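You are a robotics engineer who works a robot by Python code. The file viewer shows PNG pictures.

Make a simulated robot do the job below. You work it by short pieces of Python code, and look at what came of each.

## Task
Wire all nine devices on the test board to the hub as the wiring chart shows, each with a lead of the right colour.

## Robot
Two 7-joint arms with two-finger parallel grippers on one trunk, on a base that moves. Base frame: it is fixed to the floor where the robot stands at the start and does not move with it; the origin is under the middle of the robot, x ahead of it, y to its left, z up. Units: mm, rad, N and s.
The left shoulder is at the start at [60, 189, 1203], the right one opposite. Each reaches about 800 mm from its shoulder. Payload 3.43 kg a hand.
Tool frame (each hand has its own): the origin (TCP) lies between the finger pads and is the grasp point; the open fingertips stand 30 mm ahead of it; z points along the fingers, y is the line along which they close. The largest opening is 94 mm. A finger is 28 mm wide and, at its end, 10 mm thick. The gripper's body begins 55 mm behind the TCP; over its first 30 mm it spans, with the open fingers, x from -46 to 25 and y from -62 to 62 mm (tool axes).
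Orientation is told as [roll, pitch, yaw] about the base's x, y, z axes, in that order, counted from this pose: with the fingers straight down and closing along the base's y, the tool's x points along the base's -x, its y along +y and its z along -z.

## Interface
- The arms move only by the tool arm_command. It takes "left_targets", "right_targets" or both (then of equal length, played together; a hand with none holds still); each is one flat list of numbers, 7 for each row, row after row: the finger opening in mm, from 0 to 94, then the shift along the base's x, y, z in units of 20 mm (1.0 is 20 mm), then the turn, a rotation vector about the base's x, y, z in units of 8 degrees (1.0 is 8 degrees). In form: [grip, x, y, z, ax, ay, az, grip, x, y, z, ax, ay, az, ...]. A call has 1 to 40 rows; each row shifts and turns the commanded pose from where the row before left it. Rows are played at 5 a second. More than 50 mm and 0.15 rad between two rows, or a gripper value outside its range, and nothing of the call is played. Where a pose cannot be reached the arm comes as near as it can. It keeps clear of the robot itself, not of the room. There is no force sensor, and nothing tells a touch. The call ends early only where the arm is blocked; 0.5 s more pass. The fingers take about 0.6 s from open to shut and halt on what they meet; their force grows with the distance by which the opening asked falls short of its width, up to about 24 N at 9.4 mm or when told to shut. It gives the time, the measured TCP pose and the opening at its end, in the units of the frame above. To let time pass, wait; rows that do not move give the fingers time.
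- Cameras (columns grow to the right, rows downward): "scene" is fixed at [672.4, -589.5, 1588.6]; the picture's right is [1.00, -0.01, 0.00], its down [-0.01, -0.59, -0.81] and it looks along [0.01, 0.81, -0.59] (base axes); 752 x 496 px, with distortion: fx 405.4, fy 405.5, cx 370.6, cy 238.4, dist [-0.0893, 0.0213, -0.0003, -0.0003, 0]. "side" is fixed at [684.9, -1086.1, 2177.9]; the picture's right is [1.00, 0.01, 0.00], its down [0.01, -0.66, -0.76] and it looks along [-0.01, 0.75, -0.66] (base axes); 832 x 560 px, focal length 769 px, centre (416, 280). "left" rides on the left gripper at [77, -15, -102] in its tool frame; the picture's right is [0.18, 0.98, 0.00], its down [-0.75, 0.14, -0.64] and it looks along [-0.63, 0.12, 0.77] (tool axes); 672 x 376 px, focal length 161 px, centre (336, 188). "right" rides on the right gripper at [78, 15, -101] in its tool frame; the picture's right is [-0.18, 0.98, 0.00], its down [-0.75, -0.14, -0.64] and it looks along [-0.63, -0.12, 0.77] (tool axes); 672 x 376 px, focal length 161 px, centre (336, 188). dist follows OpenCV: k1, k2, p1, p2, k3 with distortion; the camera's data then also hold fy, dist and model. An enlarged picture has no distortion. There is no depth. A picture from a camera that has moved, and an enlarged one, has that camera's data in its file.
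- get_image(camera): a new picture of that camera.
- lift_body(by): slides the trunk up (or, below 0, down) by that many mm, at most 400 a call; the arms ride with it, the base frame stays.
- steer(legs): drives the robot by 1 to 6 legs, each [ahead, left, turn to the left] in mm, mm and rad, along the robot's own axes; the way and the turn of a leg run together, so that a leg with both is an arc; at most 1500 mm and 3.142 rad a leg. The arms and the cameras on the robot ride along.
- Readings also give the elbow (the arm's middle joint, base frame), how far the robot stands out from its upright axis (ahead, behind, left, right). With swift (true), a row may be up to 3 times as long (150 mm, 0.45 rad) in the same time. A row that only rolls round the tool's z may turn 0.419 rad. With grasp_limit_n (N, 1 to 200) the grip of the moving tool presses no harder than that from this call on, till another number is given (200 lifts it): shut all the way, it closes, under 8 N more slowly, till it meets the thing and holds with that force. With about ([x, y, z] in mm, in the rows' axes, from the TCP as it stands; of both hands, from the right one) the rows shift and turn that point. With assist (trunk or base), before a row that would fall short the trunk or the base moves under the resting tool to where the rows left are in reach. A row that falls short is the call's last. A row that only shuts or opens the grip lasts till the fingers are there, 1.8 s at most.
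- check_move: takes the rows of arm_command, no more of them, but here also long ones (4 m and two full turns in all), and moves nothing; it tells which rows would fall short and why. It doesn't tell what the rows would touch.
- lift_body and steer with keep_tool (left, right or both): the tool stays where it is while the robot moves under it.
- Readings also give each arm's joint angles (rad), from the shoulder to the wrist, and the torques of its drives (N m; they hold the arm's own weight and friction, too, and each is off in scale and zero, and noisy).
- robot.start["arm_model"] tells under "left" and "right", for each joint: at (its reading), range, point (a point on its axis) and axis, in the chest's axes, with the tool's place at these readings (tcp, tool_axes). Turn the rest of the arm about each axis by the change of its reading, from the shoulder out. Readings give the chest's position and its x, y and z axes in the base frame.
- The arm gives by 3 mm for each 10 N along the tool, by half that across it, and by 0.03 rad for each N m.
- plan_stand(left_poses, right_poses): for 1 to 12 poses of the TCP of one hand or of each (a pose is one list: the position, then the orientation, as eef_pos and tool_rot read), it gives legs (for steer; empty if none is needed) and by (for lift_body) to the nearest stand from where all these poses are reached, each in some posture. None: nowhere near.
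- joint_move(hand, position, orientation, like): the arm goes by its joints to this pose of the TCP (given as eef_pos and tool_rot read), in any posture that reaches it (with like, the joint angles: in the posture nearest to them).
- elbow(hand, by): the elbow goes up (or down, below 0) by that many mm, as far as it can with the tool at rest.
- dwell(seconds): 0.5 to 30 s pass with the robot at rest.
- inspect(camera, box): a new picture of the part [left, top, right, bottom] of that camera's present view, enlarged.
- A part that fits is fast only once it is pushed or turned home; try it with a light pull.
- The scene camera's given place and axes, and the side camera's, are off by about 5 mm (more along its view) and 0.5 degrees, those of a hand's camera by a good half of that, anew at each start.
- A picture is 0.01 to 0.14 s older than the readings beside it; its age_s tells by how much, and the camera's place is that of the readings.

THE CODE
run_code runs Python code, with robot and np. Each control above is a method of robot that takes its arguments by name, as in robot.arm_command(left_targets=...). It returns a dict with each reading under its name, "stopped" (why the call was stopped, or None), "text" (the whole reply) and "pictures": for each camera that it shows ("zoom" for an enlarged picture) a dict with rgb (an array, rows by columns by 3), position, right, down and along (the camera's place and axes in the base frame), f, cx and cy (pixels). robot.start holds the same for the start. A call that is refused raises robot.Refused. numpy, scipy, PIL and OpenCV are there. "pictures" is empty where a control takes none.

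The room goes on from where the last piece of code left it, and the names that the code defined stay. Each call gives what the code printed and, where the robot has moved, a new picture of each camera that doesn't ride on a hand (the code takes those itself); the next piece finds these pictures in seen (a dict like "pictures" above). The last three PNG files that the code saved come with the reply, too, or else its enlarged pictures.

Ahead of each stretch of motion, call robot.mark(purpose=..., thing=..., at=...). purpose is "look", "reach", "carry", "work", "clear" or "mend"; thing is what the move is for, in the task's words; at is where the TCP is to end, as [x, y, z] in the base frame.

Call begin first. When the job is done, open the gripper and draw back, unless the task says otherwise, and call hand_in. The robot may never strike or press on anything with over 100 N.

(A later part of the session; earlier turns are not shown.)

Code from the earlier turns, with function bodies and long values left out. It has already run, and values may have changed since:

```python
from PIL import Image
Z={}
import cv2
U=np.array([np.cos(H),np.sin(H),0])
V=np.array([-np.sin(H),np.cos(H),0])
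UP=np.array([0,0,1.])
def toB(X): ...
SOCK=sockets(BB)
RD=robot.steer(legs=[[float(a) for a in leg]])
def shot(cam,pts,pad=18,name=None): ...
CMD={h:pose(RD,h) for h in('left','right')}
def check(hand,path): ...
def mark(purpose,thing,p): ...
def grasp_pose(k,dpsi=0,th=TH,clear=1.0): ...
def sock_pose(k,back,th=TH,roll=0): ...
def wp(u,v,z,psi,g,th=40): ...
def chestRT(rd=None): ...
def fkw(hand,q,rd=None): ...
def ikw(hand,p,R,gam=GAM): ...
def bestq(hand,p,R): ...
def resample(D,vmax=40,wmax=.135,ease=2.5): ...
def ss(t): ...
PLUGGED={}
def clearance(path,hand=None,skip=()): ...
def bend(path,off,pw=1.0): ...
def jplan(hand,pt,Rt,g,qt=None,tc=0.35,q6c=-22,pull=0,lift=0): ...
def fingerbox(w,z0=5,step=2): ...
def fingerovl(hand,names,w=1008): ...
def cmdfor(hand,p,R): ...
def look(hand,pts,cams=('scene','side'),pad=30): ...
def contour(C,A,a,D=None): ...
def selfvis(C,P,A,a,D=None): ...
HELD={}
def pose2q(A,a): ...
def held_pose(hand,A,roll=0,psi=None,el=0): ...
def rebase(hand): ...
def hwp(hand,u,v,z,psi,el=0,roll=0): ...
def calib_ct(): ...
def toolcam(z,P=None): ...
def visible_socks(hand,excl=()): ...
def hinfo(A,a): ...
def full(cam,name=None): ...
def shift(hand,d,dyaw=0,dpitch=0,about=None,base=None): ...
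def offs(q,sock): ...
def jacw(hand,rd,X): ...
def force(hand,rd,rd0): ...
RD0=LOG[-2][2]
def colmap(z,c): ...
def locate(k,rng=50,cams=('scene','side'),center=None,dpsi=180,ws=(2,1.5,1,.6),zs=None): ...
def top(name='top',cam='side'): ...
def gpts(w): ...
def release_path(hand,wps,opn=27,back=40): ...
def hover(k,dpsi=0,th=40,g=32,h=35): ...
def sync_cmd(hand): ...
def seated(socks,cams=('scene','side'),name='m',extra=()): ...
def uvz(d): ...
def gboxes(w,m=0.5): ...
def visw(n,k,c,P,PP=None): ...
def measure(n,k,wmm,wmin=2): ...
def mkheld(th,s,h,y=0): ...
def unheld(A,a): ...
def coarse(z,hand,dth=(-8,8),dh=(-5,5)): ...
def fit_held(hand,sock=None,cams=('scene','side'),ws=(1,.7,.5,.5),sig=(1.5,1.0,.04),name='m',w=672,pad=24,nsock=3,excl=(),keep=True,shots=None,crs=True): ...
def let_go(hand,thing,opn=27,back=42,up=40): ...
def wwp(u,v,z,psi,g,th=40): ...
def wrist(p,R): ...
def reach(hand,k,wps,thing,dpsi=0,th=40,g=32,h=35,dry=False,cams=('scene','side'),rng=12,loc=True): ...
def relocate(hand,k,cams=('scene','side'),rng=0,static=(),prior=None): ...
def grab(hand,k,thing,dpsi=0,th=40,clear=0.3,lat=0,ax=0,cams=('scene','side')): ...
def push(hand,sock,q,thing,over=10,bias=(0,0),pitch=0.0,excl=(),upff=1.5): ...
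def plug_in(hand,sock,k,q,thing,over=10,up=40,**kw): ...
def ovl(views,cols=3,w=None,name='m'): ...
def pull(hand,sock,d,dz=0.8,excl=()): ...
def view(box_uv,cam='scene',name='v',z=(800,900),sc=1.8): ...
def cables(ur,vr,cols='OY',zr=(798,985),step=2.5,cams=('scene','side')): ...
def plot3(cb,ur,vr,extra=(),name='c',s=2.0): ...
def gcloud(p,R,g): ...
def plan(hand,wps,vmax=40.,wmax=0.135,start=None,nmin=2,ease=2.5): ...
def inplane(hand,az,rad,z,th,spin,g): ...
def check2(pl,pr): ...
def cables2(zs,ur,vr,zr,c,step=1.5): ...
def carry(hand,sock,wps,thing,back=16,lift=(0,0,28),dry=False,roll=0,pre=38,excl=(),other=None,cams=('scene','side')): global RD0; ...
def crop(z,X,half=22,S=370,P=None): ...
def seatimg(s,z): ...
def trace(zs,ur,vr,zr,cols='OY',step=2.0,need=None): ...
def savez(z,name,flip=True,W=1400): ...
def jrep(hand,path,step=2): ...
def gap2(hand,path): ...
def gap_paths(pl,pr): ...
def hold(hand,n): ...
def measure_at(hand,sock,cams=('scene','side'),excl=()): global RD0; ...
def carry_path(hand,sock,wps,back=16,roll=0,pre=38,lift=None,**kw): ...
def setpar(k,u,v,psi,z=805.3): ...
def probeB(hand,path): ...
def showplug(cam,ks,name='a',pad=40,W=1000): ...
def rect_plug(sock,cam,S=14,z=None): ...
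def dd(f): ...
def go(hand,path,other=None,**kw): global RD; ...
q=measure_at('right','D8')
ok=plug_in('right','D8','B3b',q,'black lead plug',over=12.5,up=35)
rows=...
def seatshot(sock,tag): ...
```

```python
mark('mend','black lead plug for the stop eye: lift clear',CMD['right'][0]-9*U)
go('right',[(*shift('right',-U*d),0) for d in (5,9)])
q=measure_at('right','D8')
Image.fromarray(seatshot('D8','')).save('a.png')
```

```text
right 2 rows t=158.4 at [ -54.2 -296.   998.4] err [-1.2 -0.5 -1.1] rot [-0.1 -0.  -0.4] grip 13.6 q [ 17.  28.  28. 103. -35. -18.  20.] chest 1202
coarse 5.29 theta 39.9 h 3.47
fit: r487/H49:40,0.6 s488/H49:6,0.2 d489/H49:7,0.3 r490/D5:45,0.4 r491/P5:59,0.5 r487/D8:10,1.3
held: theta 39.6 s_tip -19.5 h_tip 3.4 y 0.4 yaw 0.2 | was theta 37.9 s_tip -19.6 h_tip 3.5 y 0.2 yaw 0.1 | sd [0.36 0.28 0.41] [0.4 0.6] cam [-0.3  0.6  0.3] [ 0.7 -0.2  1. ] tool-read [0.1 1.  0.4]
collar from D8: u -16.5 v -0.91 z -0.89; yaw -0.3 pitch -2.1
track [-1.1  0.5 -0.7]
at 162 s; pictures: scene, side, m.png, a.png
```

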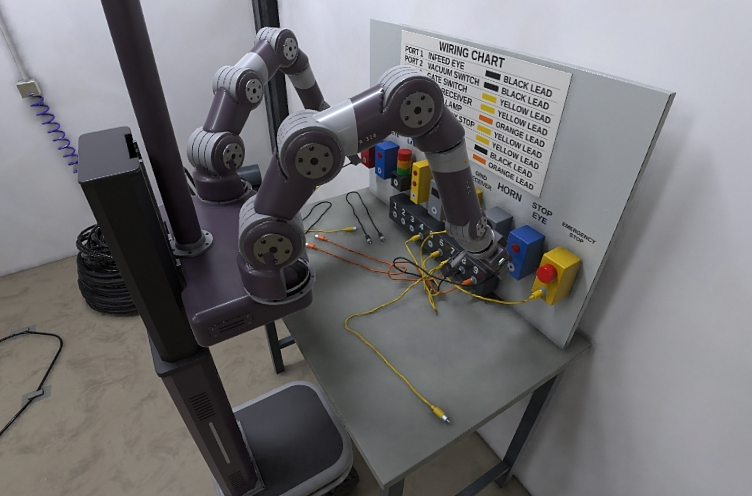

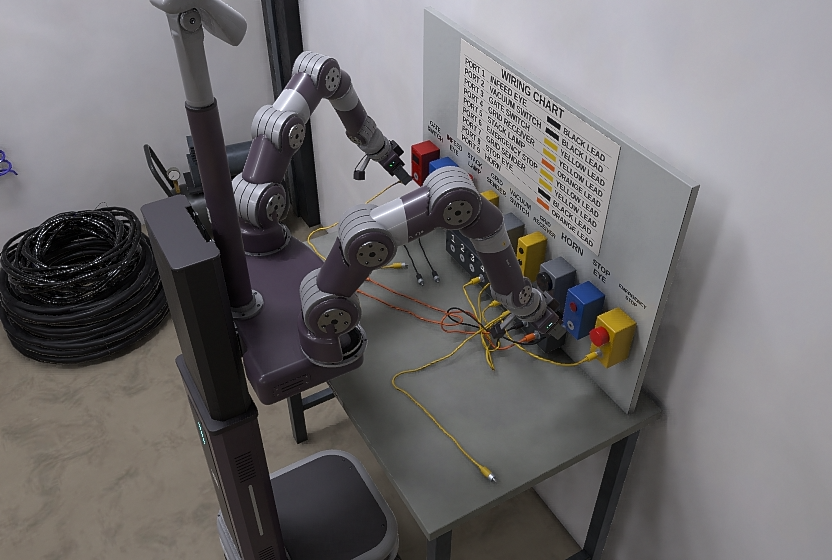

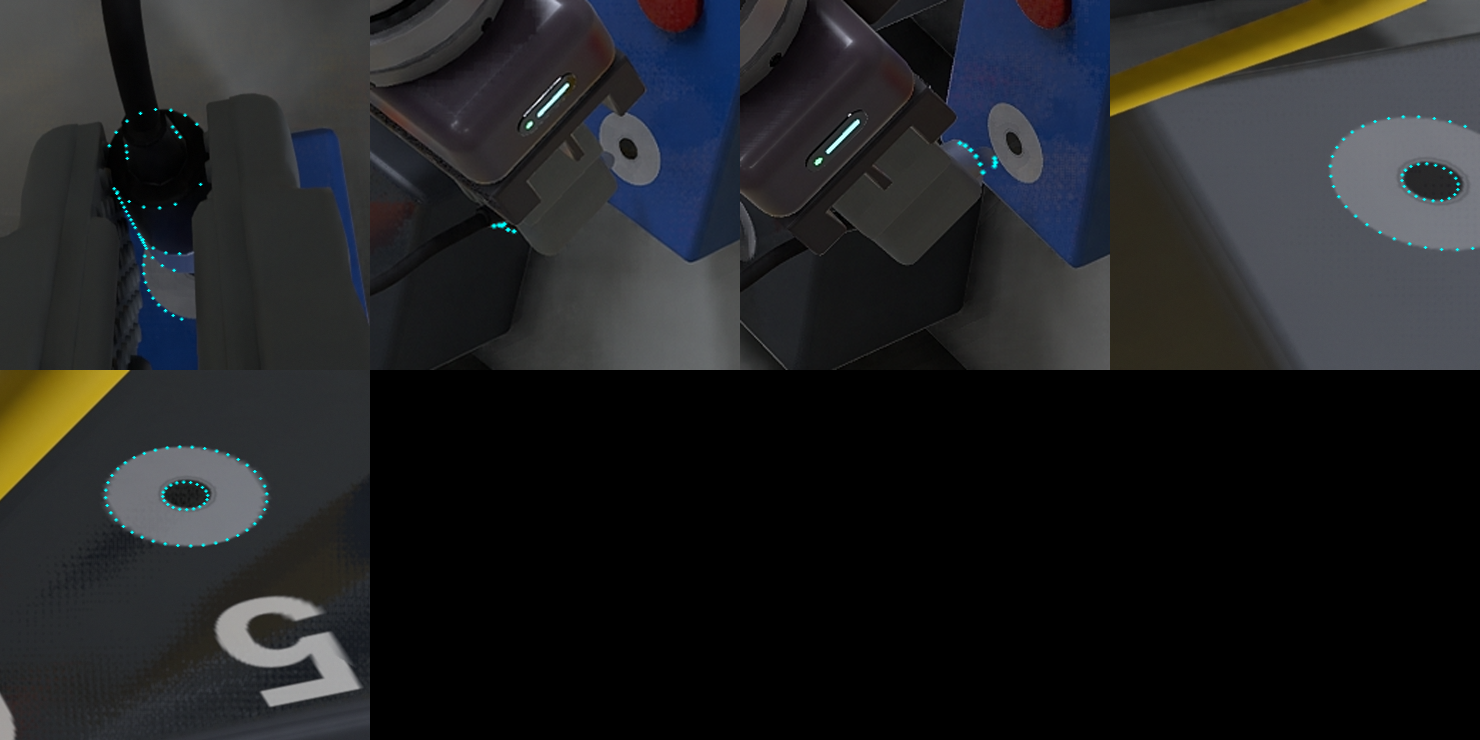

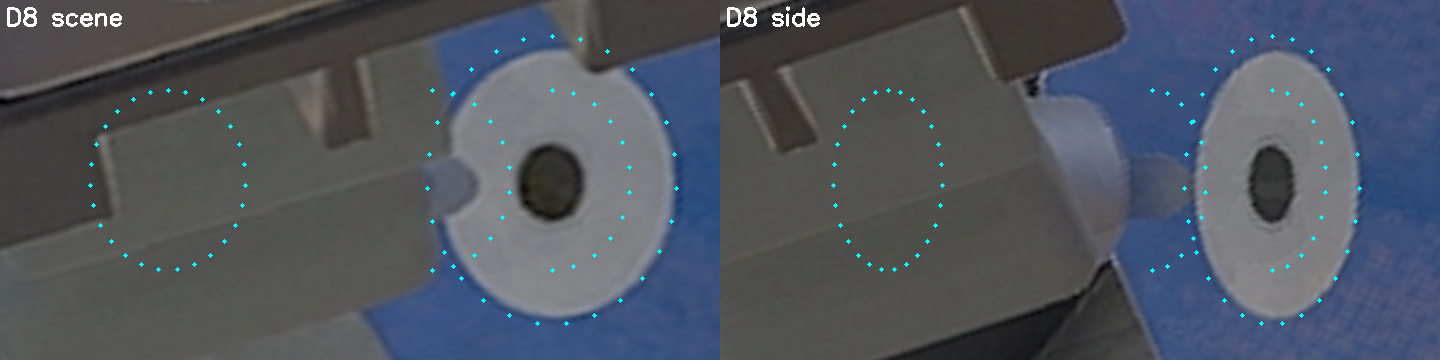

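```python
q,F=push('right','D8',q,'black lead plug into the stop eye',over=12,bias=(-0.45,-0.45),pitch=-0.6)
rows=[seatshot('D8','')]
Image.fromarray(np.vstack(rows)).save('a.png')
```

```text
right 8 rows t=163.9 at [ -36.5 -294.   999.5] err [-11.3   1.2  -0.3] rot [-0.5  1.2 -0.1] grip 13.1 q [ 17.  32.  24. 100. -39. -17.  25.] chest 1202
force [14.5 -1.2  2.8]
coarse 5.55 theta 39.6 h 3.60
fit: r494/H50:41,1.1 s495/H50:5,1.3 d496/H50:6,0.5
held: theta 40.1 s_tip -20.2 h_tip 3.6 y 0.4 yaw 0.2 | was theta 39.6 s_tip -19.5 h_tip 3.4 y 0.4 yaw 0.2 | sd [0.48 0.69 0.7 ] [0.5 0.7] cam [0.6 0.1 0.6] [-0.3  0.3  0. ] tool-read [ 0.2 -0.5  0.7]
collar from D8: u 2.1 v 0.13 z 0.23; yaw 0.4 pitch -2.2
at 164 s; pictures: scene, side, p.png, a.png
```

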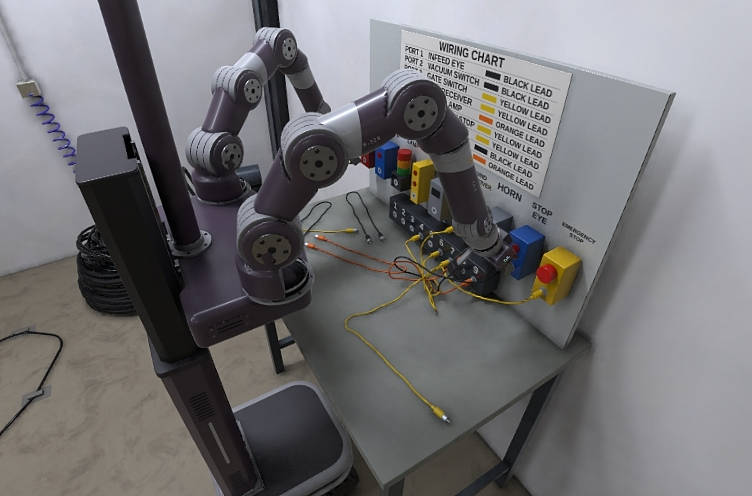

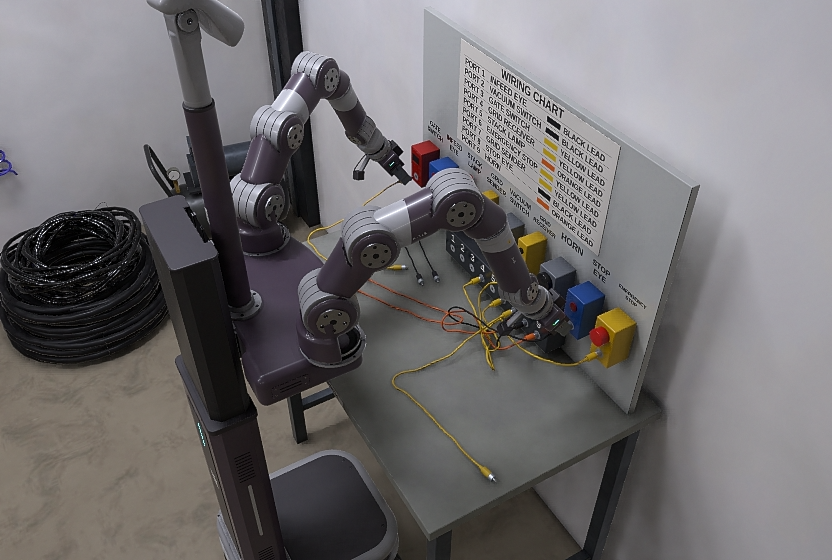

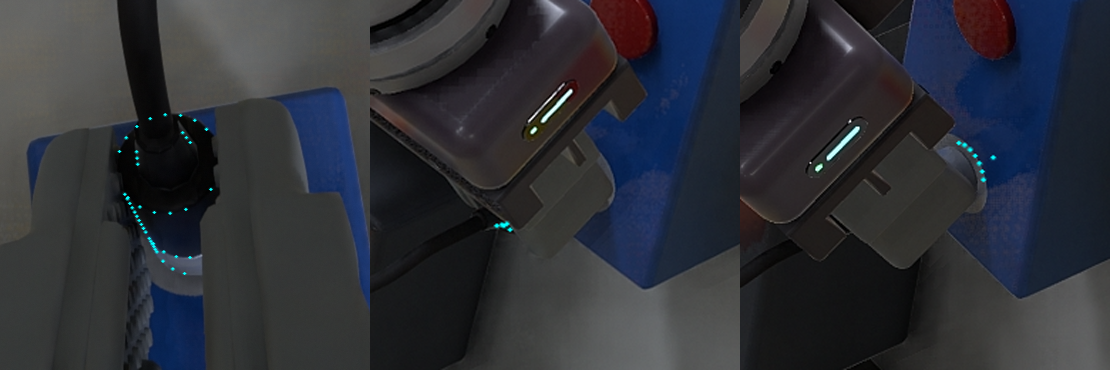

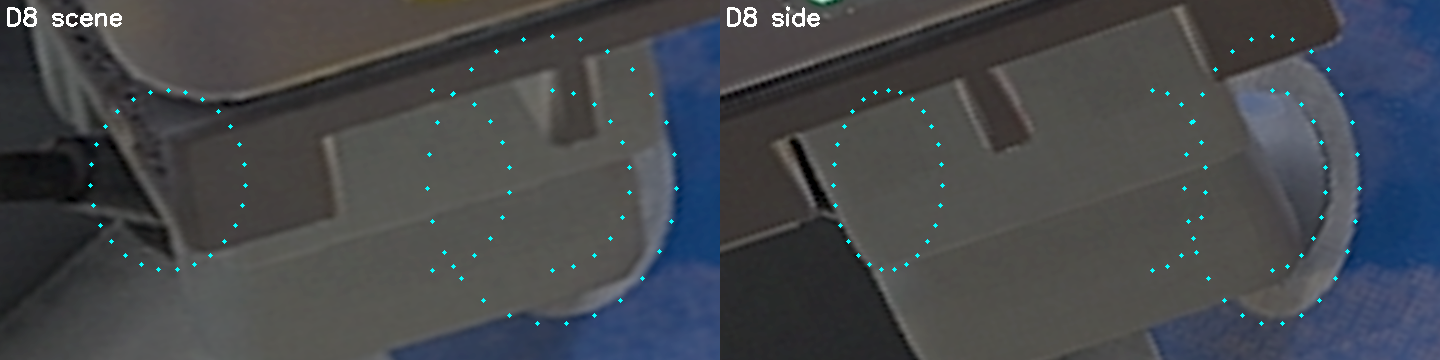

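```python
print(pull('right','D8',12.8))
rows.append(seatshot('D8','')); Image.fromarray(np.vstack(rows)).save('a.png')
```

```text
right 3 rows t=165.1 at [ -36.9 -295.7  999.1] err [ 1.  -0.5  0.1] rot [ 0.2 -0.   0.2] grip 13.1 q [ 17.  30.  27. 100. -35. -19.  21.] chest 1201
pull force [-5.2 -1.3  3.6] hand moved [-0.4 -1.7 -0.4]
coarse 5.41 theta 40.1 h 3.86
fit: r499/H51:41,0.8
held: theta 40.3 s_tip -20.3 h_tip 3.7 y 0.3 yaw 0.2 | was theta 40.1 s_tip -20.2 h_tip 3.6 y 0.4 yaw 0.2 | sd [0.97 0.82 0.82] [0.5 0.7] cam [-0.2  0.3 -0.2] [-0.1 -0.1 -0. ] tool-read [ 0.2  0.2 -0.3]
collar from D8: u 2.4 v -1.10 z -0.43; yaw 0.3 pitch -1.0
True
at 165 s; pictures: scene, side, a.png
```

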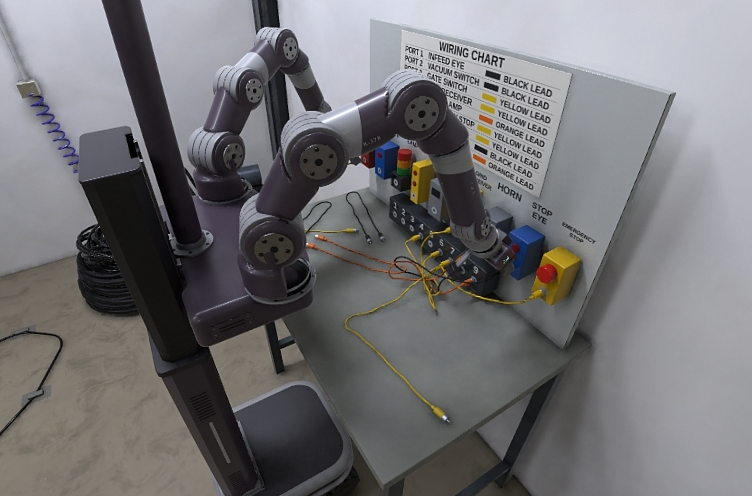

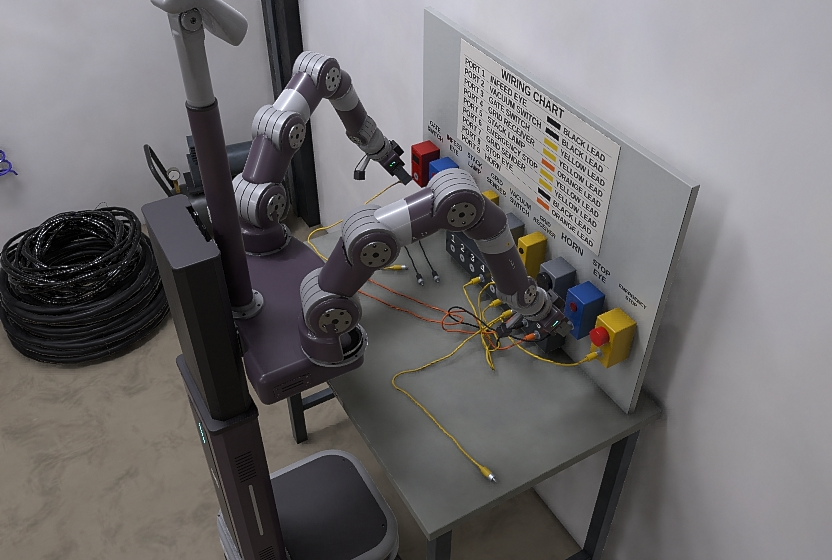

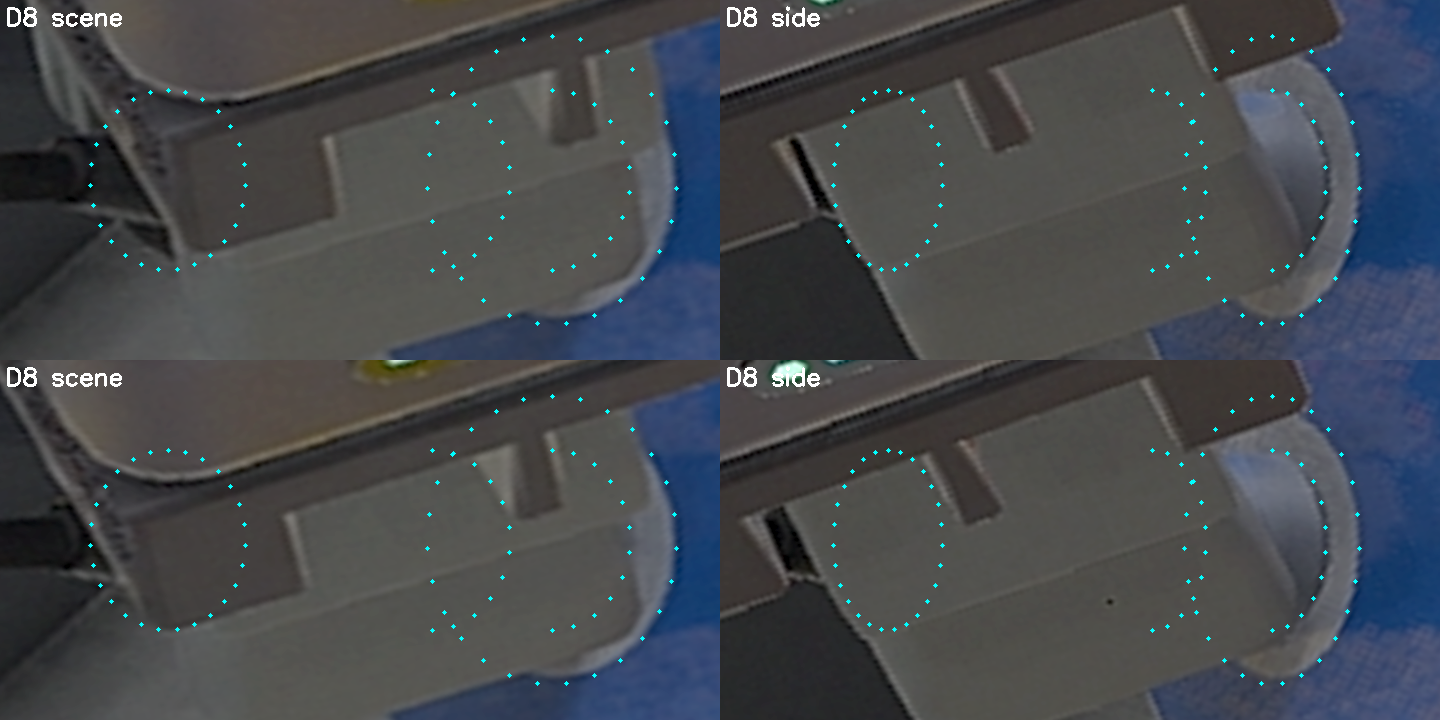

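```python
dd(mkheld); dd(held_pose); print(unheld(*HELD['right']))
Image.fromarray(np.vstack([seatshot(s,'') for s in ('P9','P8','D9')])).save('a.png')
```

```text
mkheld : np array np cos th CALL UNARY_NEGATIVE 0 np sin th CALL BUILD_LIST CALL a np array np sin th CALL UNARY_NEGATIVE 0 np cos th CALL UNARY_NEGATIVE BUILD_LIST CALL upl np array 0 y 30.0 BUILD_LIST CALL s, a * - h, upl * - a BUILD_TUPLE RETURN_VALUE 

held_pose : HELD hand [] UNPACK_SEQUENCE Al, al axis_ psi to L1 H to L2 psi el CALL a np array BUILD_LIST (0, 1.0, 0) LIST_EXTEND CALL y, y y, al @ al * - y, y np linalg norm y CALL /= y Rot from_rotvec a, roll * CALL apply np cross UP a CALL np linalg norm np cross UP a CALL CALL / CALL Y np c_ a, Y np cross a, Y CALL BUILD_TUPLE [] np c_ al, y np cross al, y CALL BUILD_TUPLE [] T @ R np array A CALL R, Al @ - R BUILD_TUPLE RETURN_VALUE 

(np.float64(0.7030123780425349), np.float64(-20.32159062429979), np.float64(3.7407094951196838))
at 165 s; pictures: a.png
```

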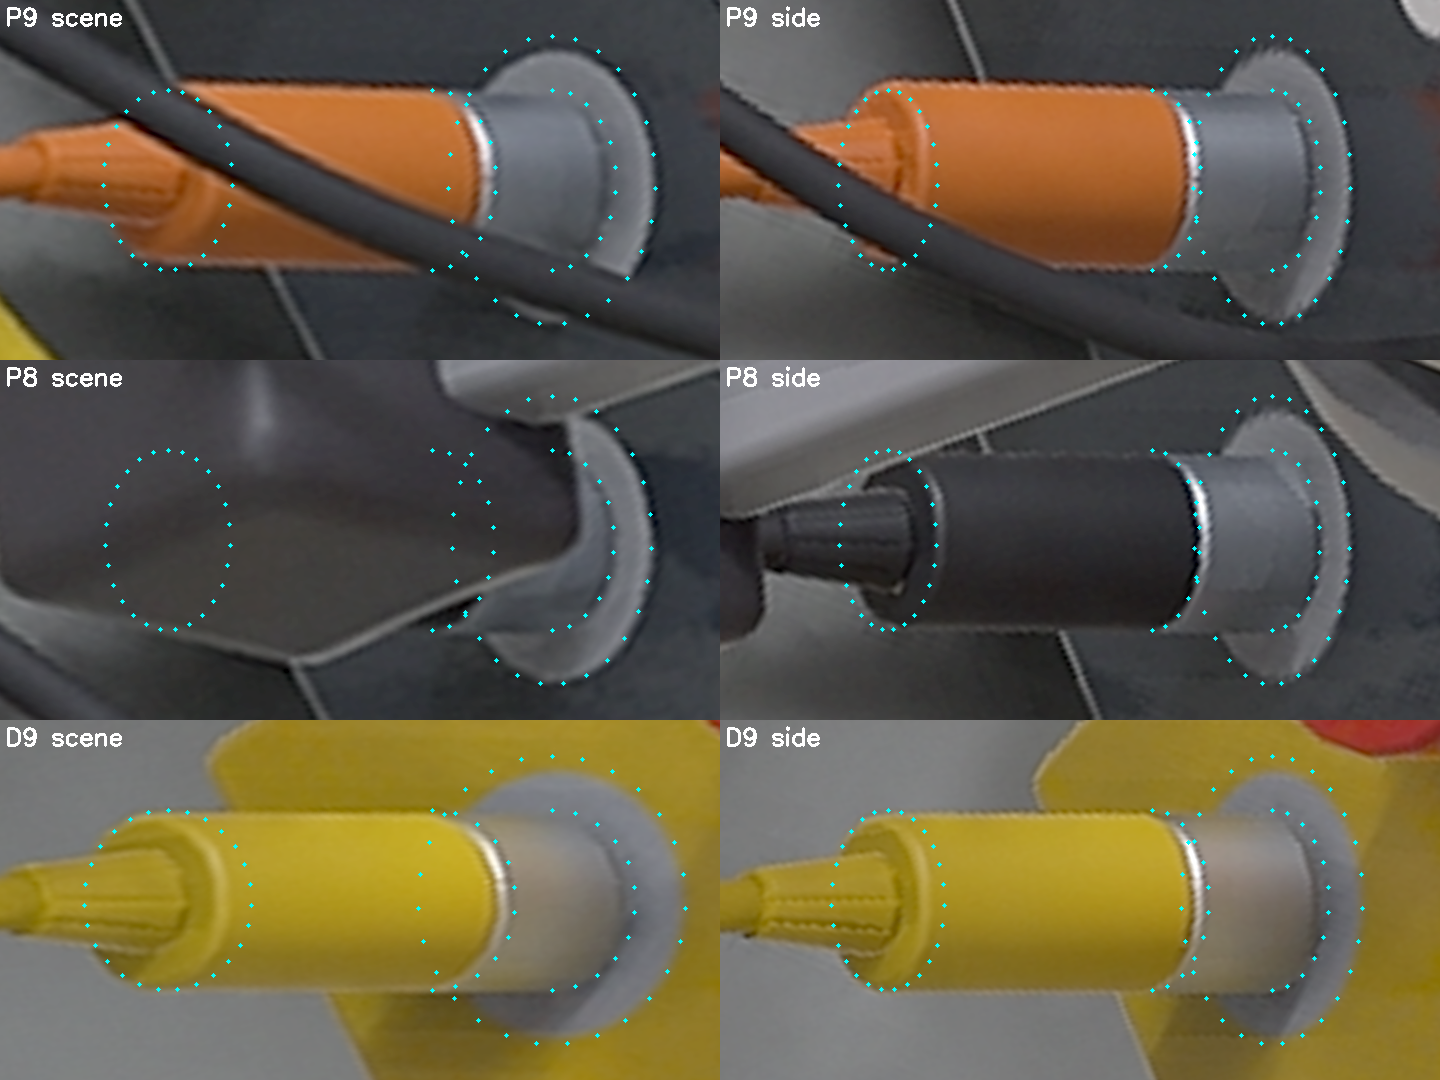

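```python
def regrip_pose(hand,sock,th,roll=0,s=-19.5,h=2.5,out=1.2):
    old=HELD[hand]; HELD[hand]=mkheld(np.radians(th),s,h)
    p,R=held_pose(hand,SOCK[sock]-out*U,np.radians(roll)); HELD[hand]=old
    return p,R
PLUGGED['D8']='B3b'
p,R=CMD['right']; d=-U*np.cos(np.radians(40))+UP*np.sin(np.radians(40))
pg,Rg=regrip_pose('right','D9',48)
pre=(pg-40*Rg[:,2],Rg,27)
path=[(p,R,27.)]+plan('right',[(p+40*d,R,27),wp(-88,-343,1030,0,27,44),pre,(pg,Rg,27)],vmax=26)
path=[(a,b,27.) for a,b,_ in path]
jrep('right',path,1); print(clearance(path[2:],'right',skip=('plugD9',)));print(clearance([(pg+4*U,Rg,14)],'right',skip=('plugD9',)))
print(check('right',path+[(pg+12*U,Rg,0)]))
```

```text
0 tcp [ -38. -295.  999.] wr [-167. -296. 1158.] cam [-162. -281. 1030.] [ 17.  26.  34.  96. -38. -18.  23.]
1 tcp [ -42. -295. 1002.] wr [-171. -296. 1161.] cam [-166. -281. 1033.] [ 17.  25.  34.  96. -38. -18.  23.]
2 tcp [ -52. -295. 1013.] wr [-182. -296. 1172.] cam [-176. -281. 1043.] [ 18.  27.  26. 105. -35. -19.  20.]
3 tcp [ -72. -297. 1026.] wr [-202. -297. 1185.] cam [-197. -282. 1056.] [ 19.  21.  30. 107. -38. -20.  21.]
4 tcp [ -83. -319. 1029.] wr [-220. -319. 1182.] cam [-209. -304. 1054.] [ 23.  21.  29. 110. -40. -24.  19.]
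5 tcp [ -88. -343. 1030.] wr [-230. -343. 1177.] cam [-214. -328. 1050.] [ 28.  20.  32. 108. -45. -28.  20.]
6 tcp [ -85. -367. 1028.] wr [-232. -367. 1171.] cam [-212. -352. 1044.] [ 32.  24.  30. 107. -48. -31.  21.]
7 tcp [ -76. -390. 1023.] wr [-228. -390. 1161.] cam [-203. -375. 1035.] [ 35.  25.  34. 100. -53. -32.  24.]
8 tcp [ -57. -392. 1008.] wr [-210. -392. 1145.] cam [-185. -377. 1019.] [ 33.  30.  31.  96. -51. -32.  23.]
9 tcp [ -46. -392.  998.] wr [-199. -392. 1135.] cam [-174. -377. 1009.] [ 32.  29.  38.  88. -53. -30.  26.]
10 tcp [ -43. -392.  994.] wr [-195. -392. 1132.] cam [-170. -377. 1005.] [ 32.  30.  38.  88. -52. -30.  26.]
10 tcp [ -43. -392.  994.] wr [-195. -392. 1132.] cam [-170. -377. 1005.] [ 32.  30.  38.  88. -52. -30.  26.]
finger-plugD8 4@0; finger-dev9 8@8; finger-estop 11@8; finger-dev8 20@0; body-estop 43@8; of 9
finger-dev9 4@0; finger-estop 8@0; body-estop 40@0; finger-dev8 48@0; body-dev9 51@0; of 1
every row is in reach
at 165 s; pictures: scene, side
```

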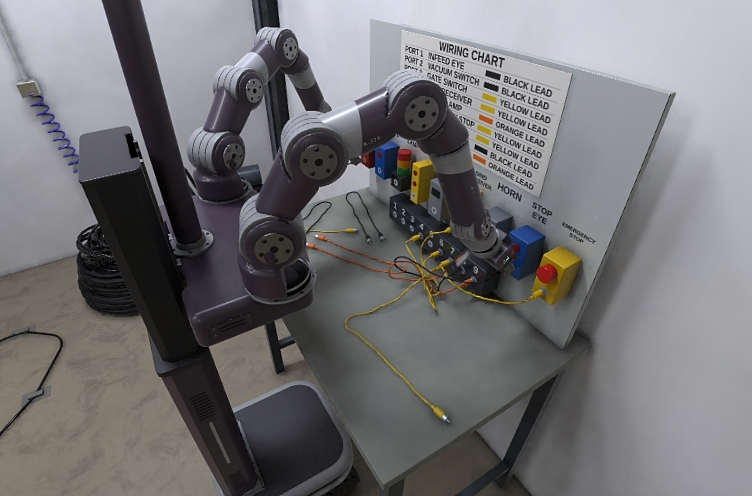

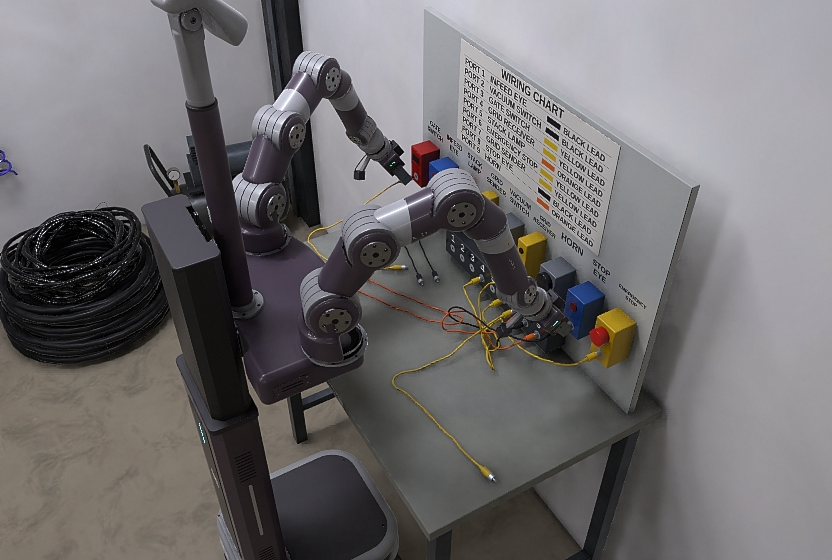

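```python
pg,Rg=regrip_pose('right','D9',51,s=-20.5)
pre=(pg-40*Rg[:,2],Rg,27)
path=[(p,R,27.)]+plan('right',[(p+40*d,R,27),wp(-90,-343,1029,0,27,46),pre,(pg,Rg,27)],vmax=26)
path=[(a,b,27.) for a,b,_ in path]
print(clearance(path[3:],'right',skip=('plugD9',)))
mark('mend','yellow lead plug in the emergency stop: press flush',pg)
go('right',path)
Image.fromarray(np.vstack([seatshot(s,'') for s in ('D8','D9')])).save('a.png')
z=shot('right',np.array([SOCK['D9']+20*V,SOCK['D9']-20*V,SOCK['D9']-50*U]),pad=30); savez(z,'b',W=900)
view(((-110,0),(-450,-350)),cam='side',name='c',z=(960,1060),sc=1.0)
```

```text
finger-dev9 10@7; finger-estop 13@7; finger-plugD8 24@0; finger-dev8 40@0; body-estop 48@7; of 8
right 11 rows t=168.7 at [ -44.5 -393.1  992.9] err [ 0.4 -1.2 -0.4] rot [-0.1  0.3 -0.1] grip 27.3 q [ 33.  36.  28.  96. -46. -35.  18.] chest 1202
at 169 s; pictures: scene, side, a.png, b.png, c.png
```

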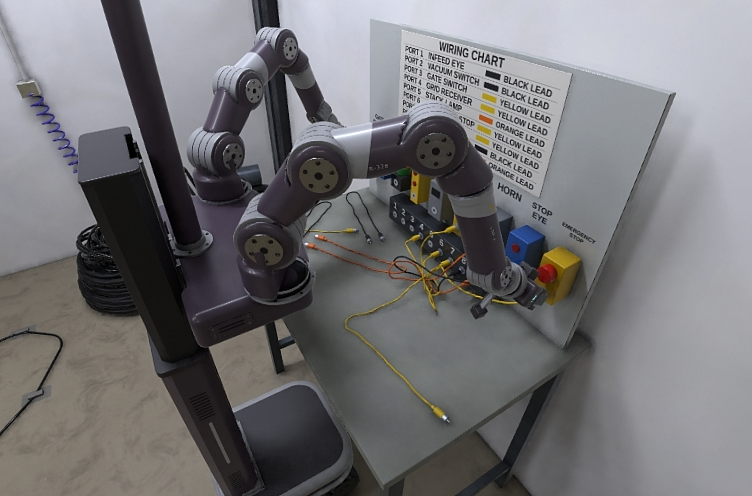

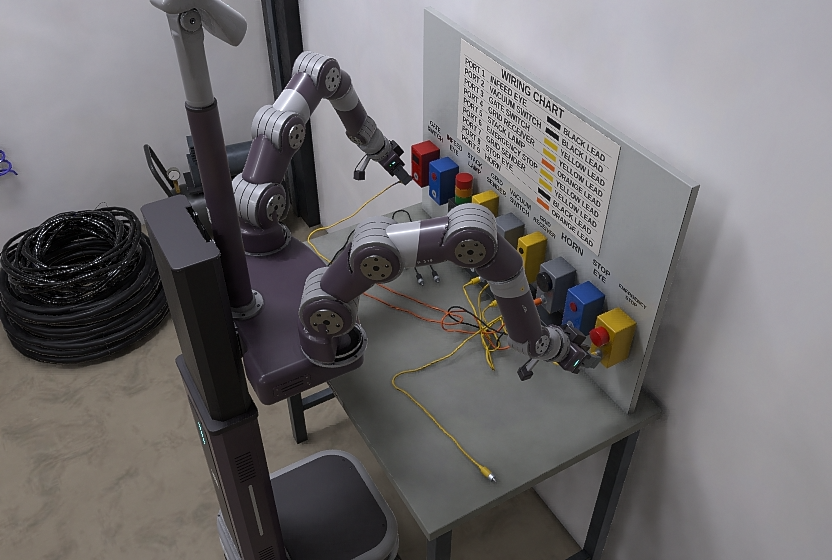

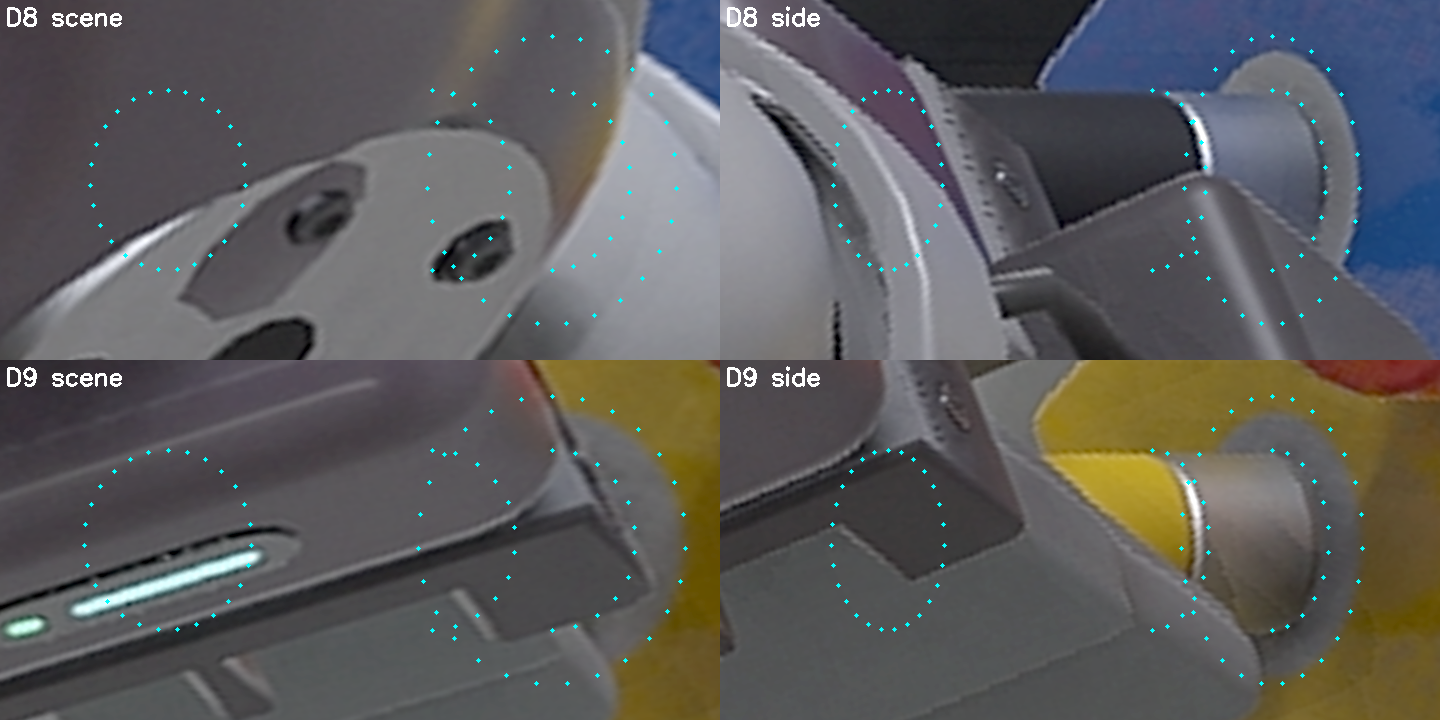

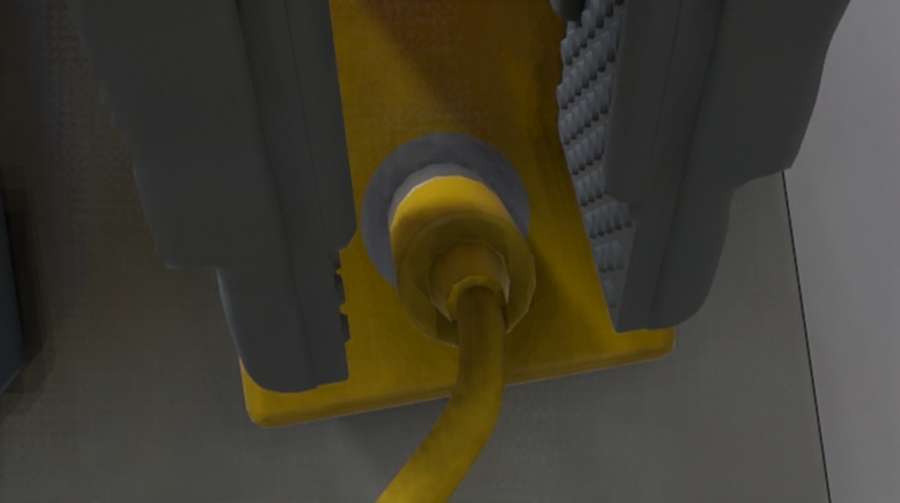

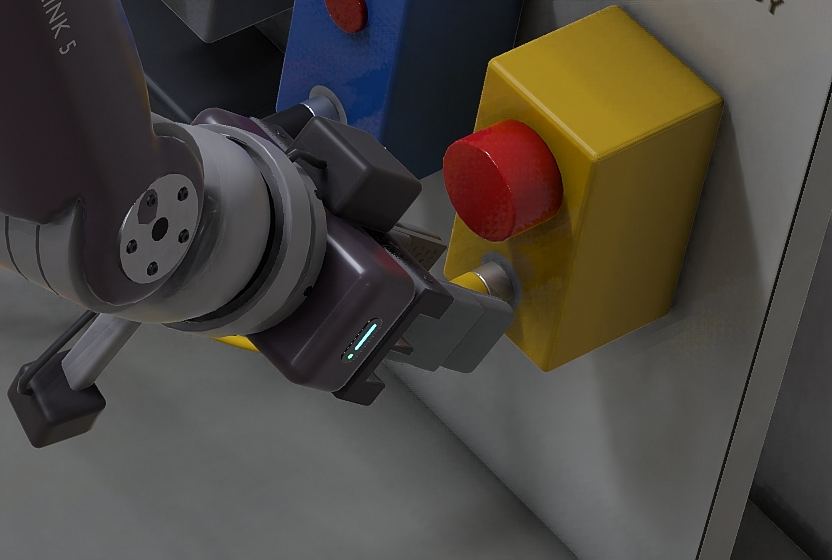

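```python
def press_again(hand,sock,thing,lat=(0,0),over=11):
    global RD0
    RD0=RD
    mark('work',thing,CMD[hand][0]+U)
    l=V*lat[0]+UP*lat[1]
    go(hand,[(*shift(hand,l),0)]+[(*shift(hand,l+U*d+UP*0.07*d),0) for d in (4,8,over-1,over)])
    print('force',force(hand,RD,RD0))
HELD['right']=mkheld(np.radians(51),-20.5,2.5)
press_again('right','D9','press the yellow lead plug flush in the emergency stop',lat=(1.0,0))
Image.fromarray(seatshot('D9','')).save('a.png')
```

```text
right 5 rows t=170.1 at [ -44.7 -391.3  994.4] err [-10.8  -0.3   0.4] rot [-0.7  1.2 -0.4] grip 13.8 q [ 32.  36.  27.  96. -46. -33.  19.] chest 1201
force [20.8  3.3 -2.7]
at 170 s; pictures: scene, side, a.png
```

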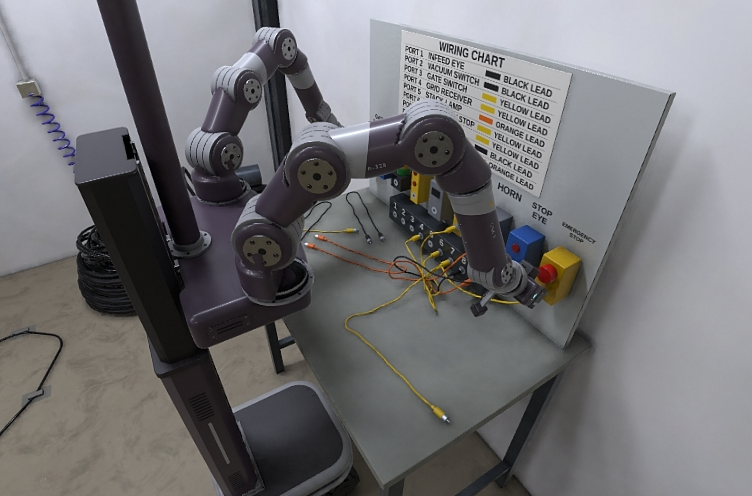

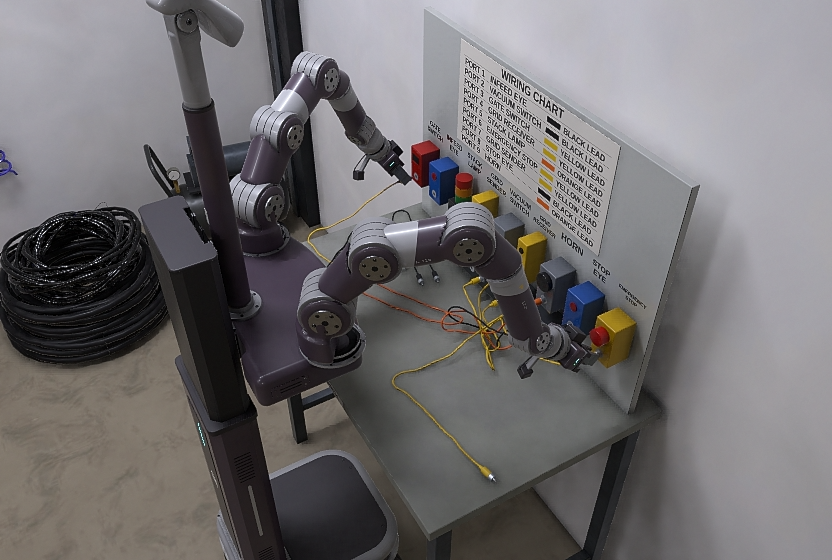

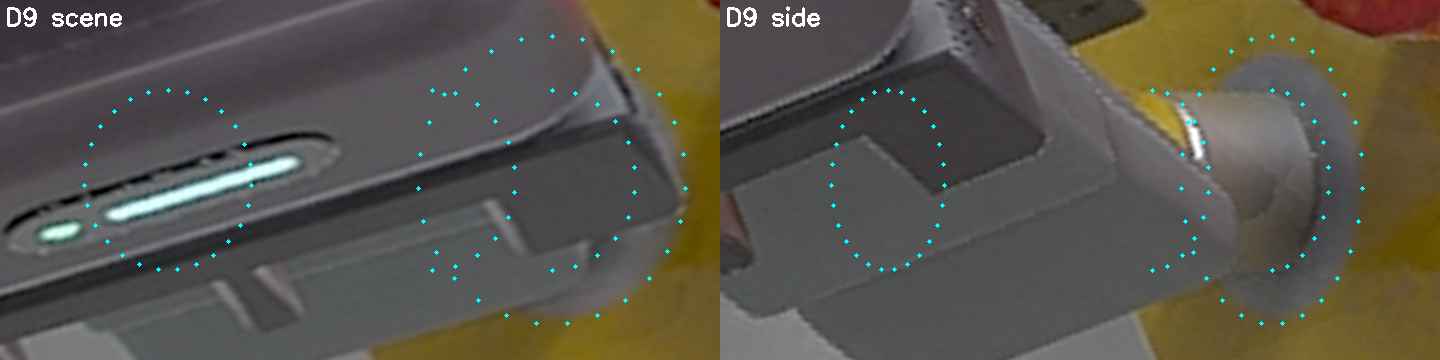

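```python
rows=[seatshot('D9','')]
go('right',[(*shift('right',U*d+UP*0.07*d),0) for d in (3.5,6)])
print('force',force('right',RD,RD0))
rows.append(seatshot('D9','')); Image.fromarray(np.vstack(rows)).save('a.png')
view(((-110,0),(-450,-350)),cam='side',name='c',z=(960,1060),sc=1.0)
```

```text
right 2 rows t=170.9 at [ -42.8 -391.2  995. ] err [-14.9  -0.3   0.5] rot [-0.8  1.6 -0.6] grip 13.9 q [ 32.  37.  27.  95. -47. -32.  20.] chest 1202
force [28.2  4.  -3.2]
at 171 s; pictures: scene, side, a.png, c.png
```

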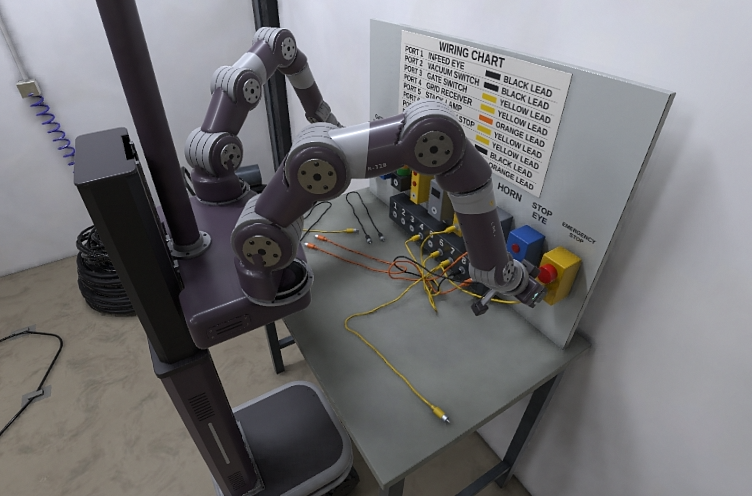

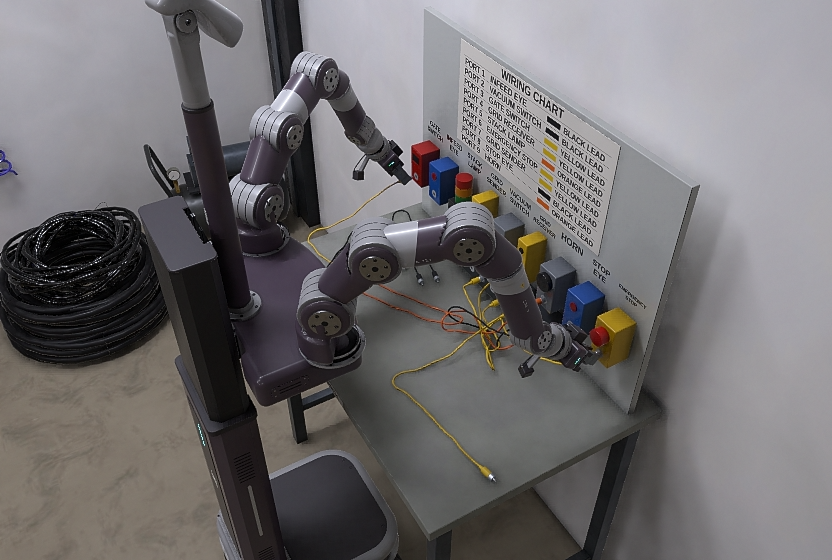

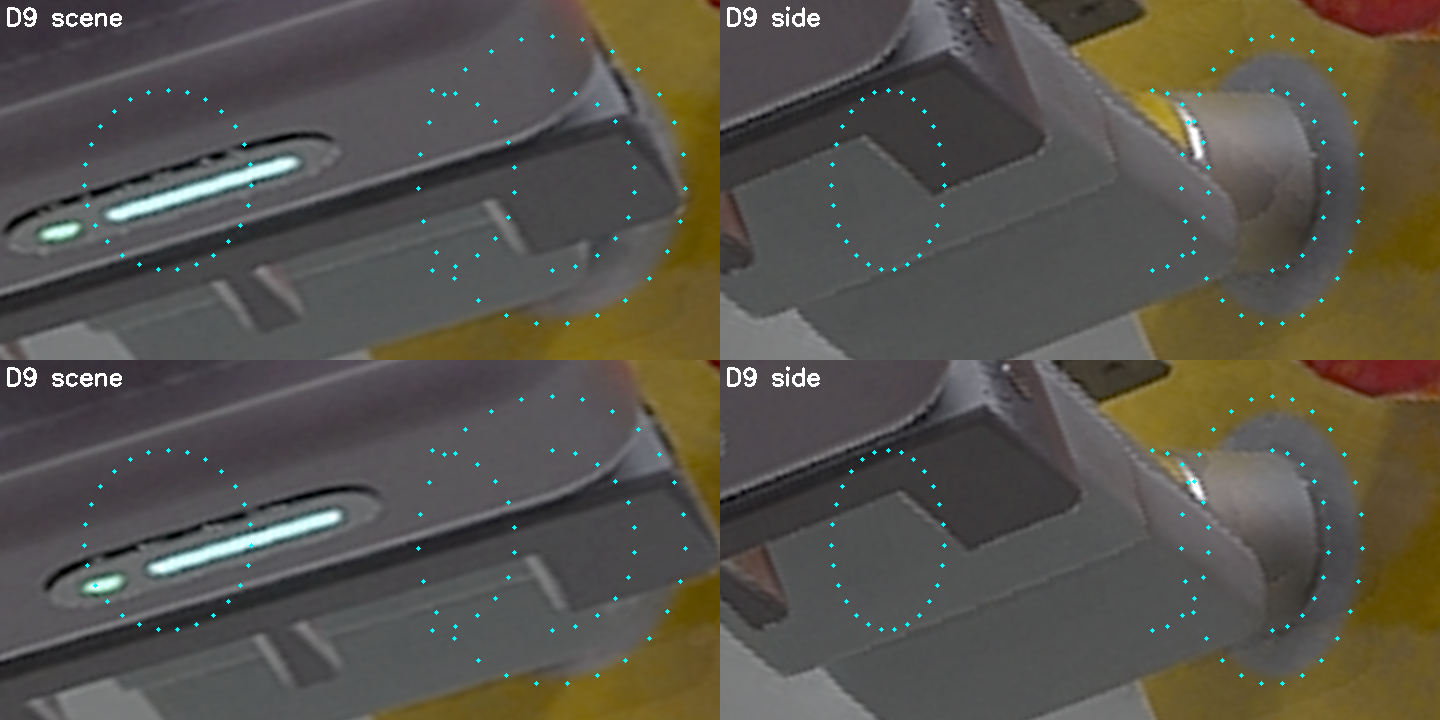

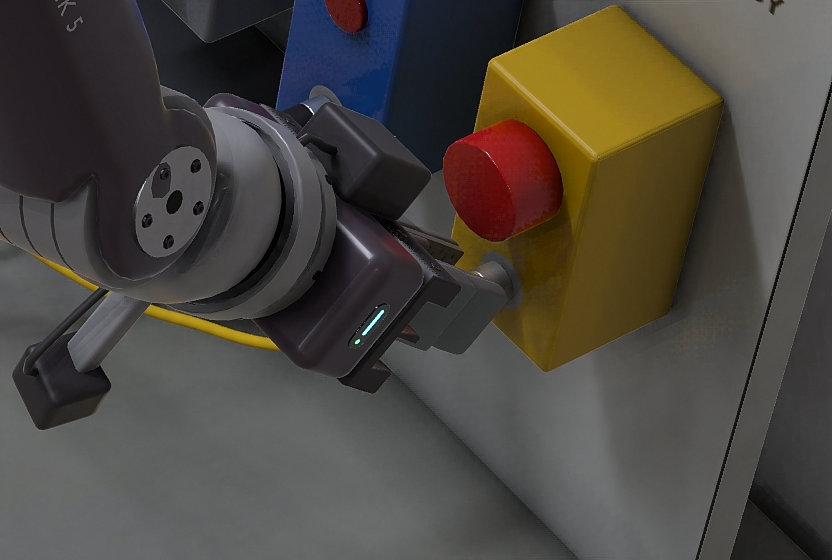

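```python
z,c=showplug('scene',['O1a','O1b','Y1a'],pad=25)
for th_ in (30,34,38):
    hb=hover('O1b',0,th_,28); print(np.round(toB(hb[0])),np.round(wrist(hb[0],hb[1])),np.round(np.degrees(bestq('right',hb[0],hb[1]))))
    for ro in (0,-12,-20):
        p5,R5=regrip_pose('right','P5',th_,roll=ro,s=-15.4,h=2,out=0); print('   P5',ro,np.round(np.degrees(bestq('right',p5,R5))),clearance([(p5,R5,27)],'right'))
view(((-260,0),(-200,150)),cam='scene',name='b',z=(800,980),sc=1.8)
```

```text
[-241.  255.  867.] [-172.  178. 1044.] [ -46.   70.   17.   52. -137.  -47.   62.]
   P5 0 [-26.  48.  40.  64.  93. -13. -70.] finger-hub 3@0; finger-plugP4 13@0; finger-plugP6 13@0; body-dev5 19@0; body-dev4 37@0; of 1
   P5 -12 [-31.  52.  39.  57. 112. -26. -91.] finger-hub 3@0; finger-plugP4 8@0; finger-plugP6 16@0; body-dev5 19@0; body-dev4 31@0; of 1
   P5 -20 [-33.  57.  35.  54. 115. -35. -97.] finger-hub 3@0; finger-plugP4 5@0; finger-plugP6 16@0; body-dev5 19@0; body-dev4 22@0; of 1
[-240.  253.  867.] [-163.  168. 1036.] [ -45.   71.   19.   50. -133.  -49.   58.]
   P5 0 [-27.  50.  36.  70.  65. -16. -41.] finger-hub 4@0; finger-plugP6 12@0; finger-plugP4 12@0; body-dev5 26@0; body-plugD6 41@0; of 1
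   P5 -12 [-31.  50.  43.  57.  99. -26. -79.] finger-hub 4@0; finger-plugP4 8@0; finger-plugP6 16@0; body-dev5 26@0; body-dev4 36@0; of 1
   P5 -20 [-34.  55.  40.  54. 106. -35. -88.] finger-hub 4@0; finger-plugP4 5@0; finger-plugP6 16@0; body-dev5 26@0; body-dev4 28@0; of 1
[-239.  252.  866.] [-154.  158. 1028.] [ -43.   72.   20.   48. -129.  -52.   54.]
   P5 0 [-27.  48.  40.  69.  53. -21. -29.] finger-hub 4@0; finger-plugP6 11@0; finger-plugP4 11@0; body-dev5 33@0; body-plugD6 44@0; of 1
   P5 -12 [-32.  51.  41.  62.  84. -28. -62.] finger-hub 4@0; finger-plugP4 8@0; finger-plugP6 16@0; body-dev5 33@0; body-dev4 41@0; of 1
   P5 -20 [-35.  55.  38.  59.  94. -35. -75.] finger-hub 4@0; finger-plugP4 6@0; finger-plugP6 16@0; body-dev5 33@0; body-dev4 35@0; of 1
at 171 s; pictures: a.png, b.png
```

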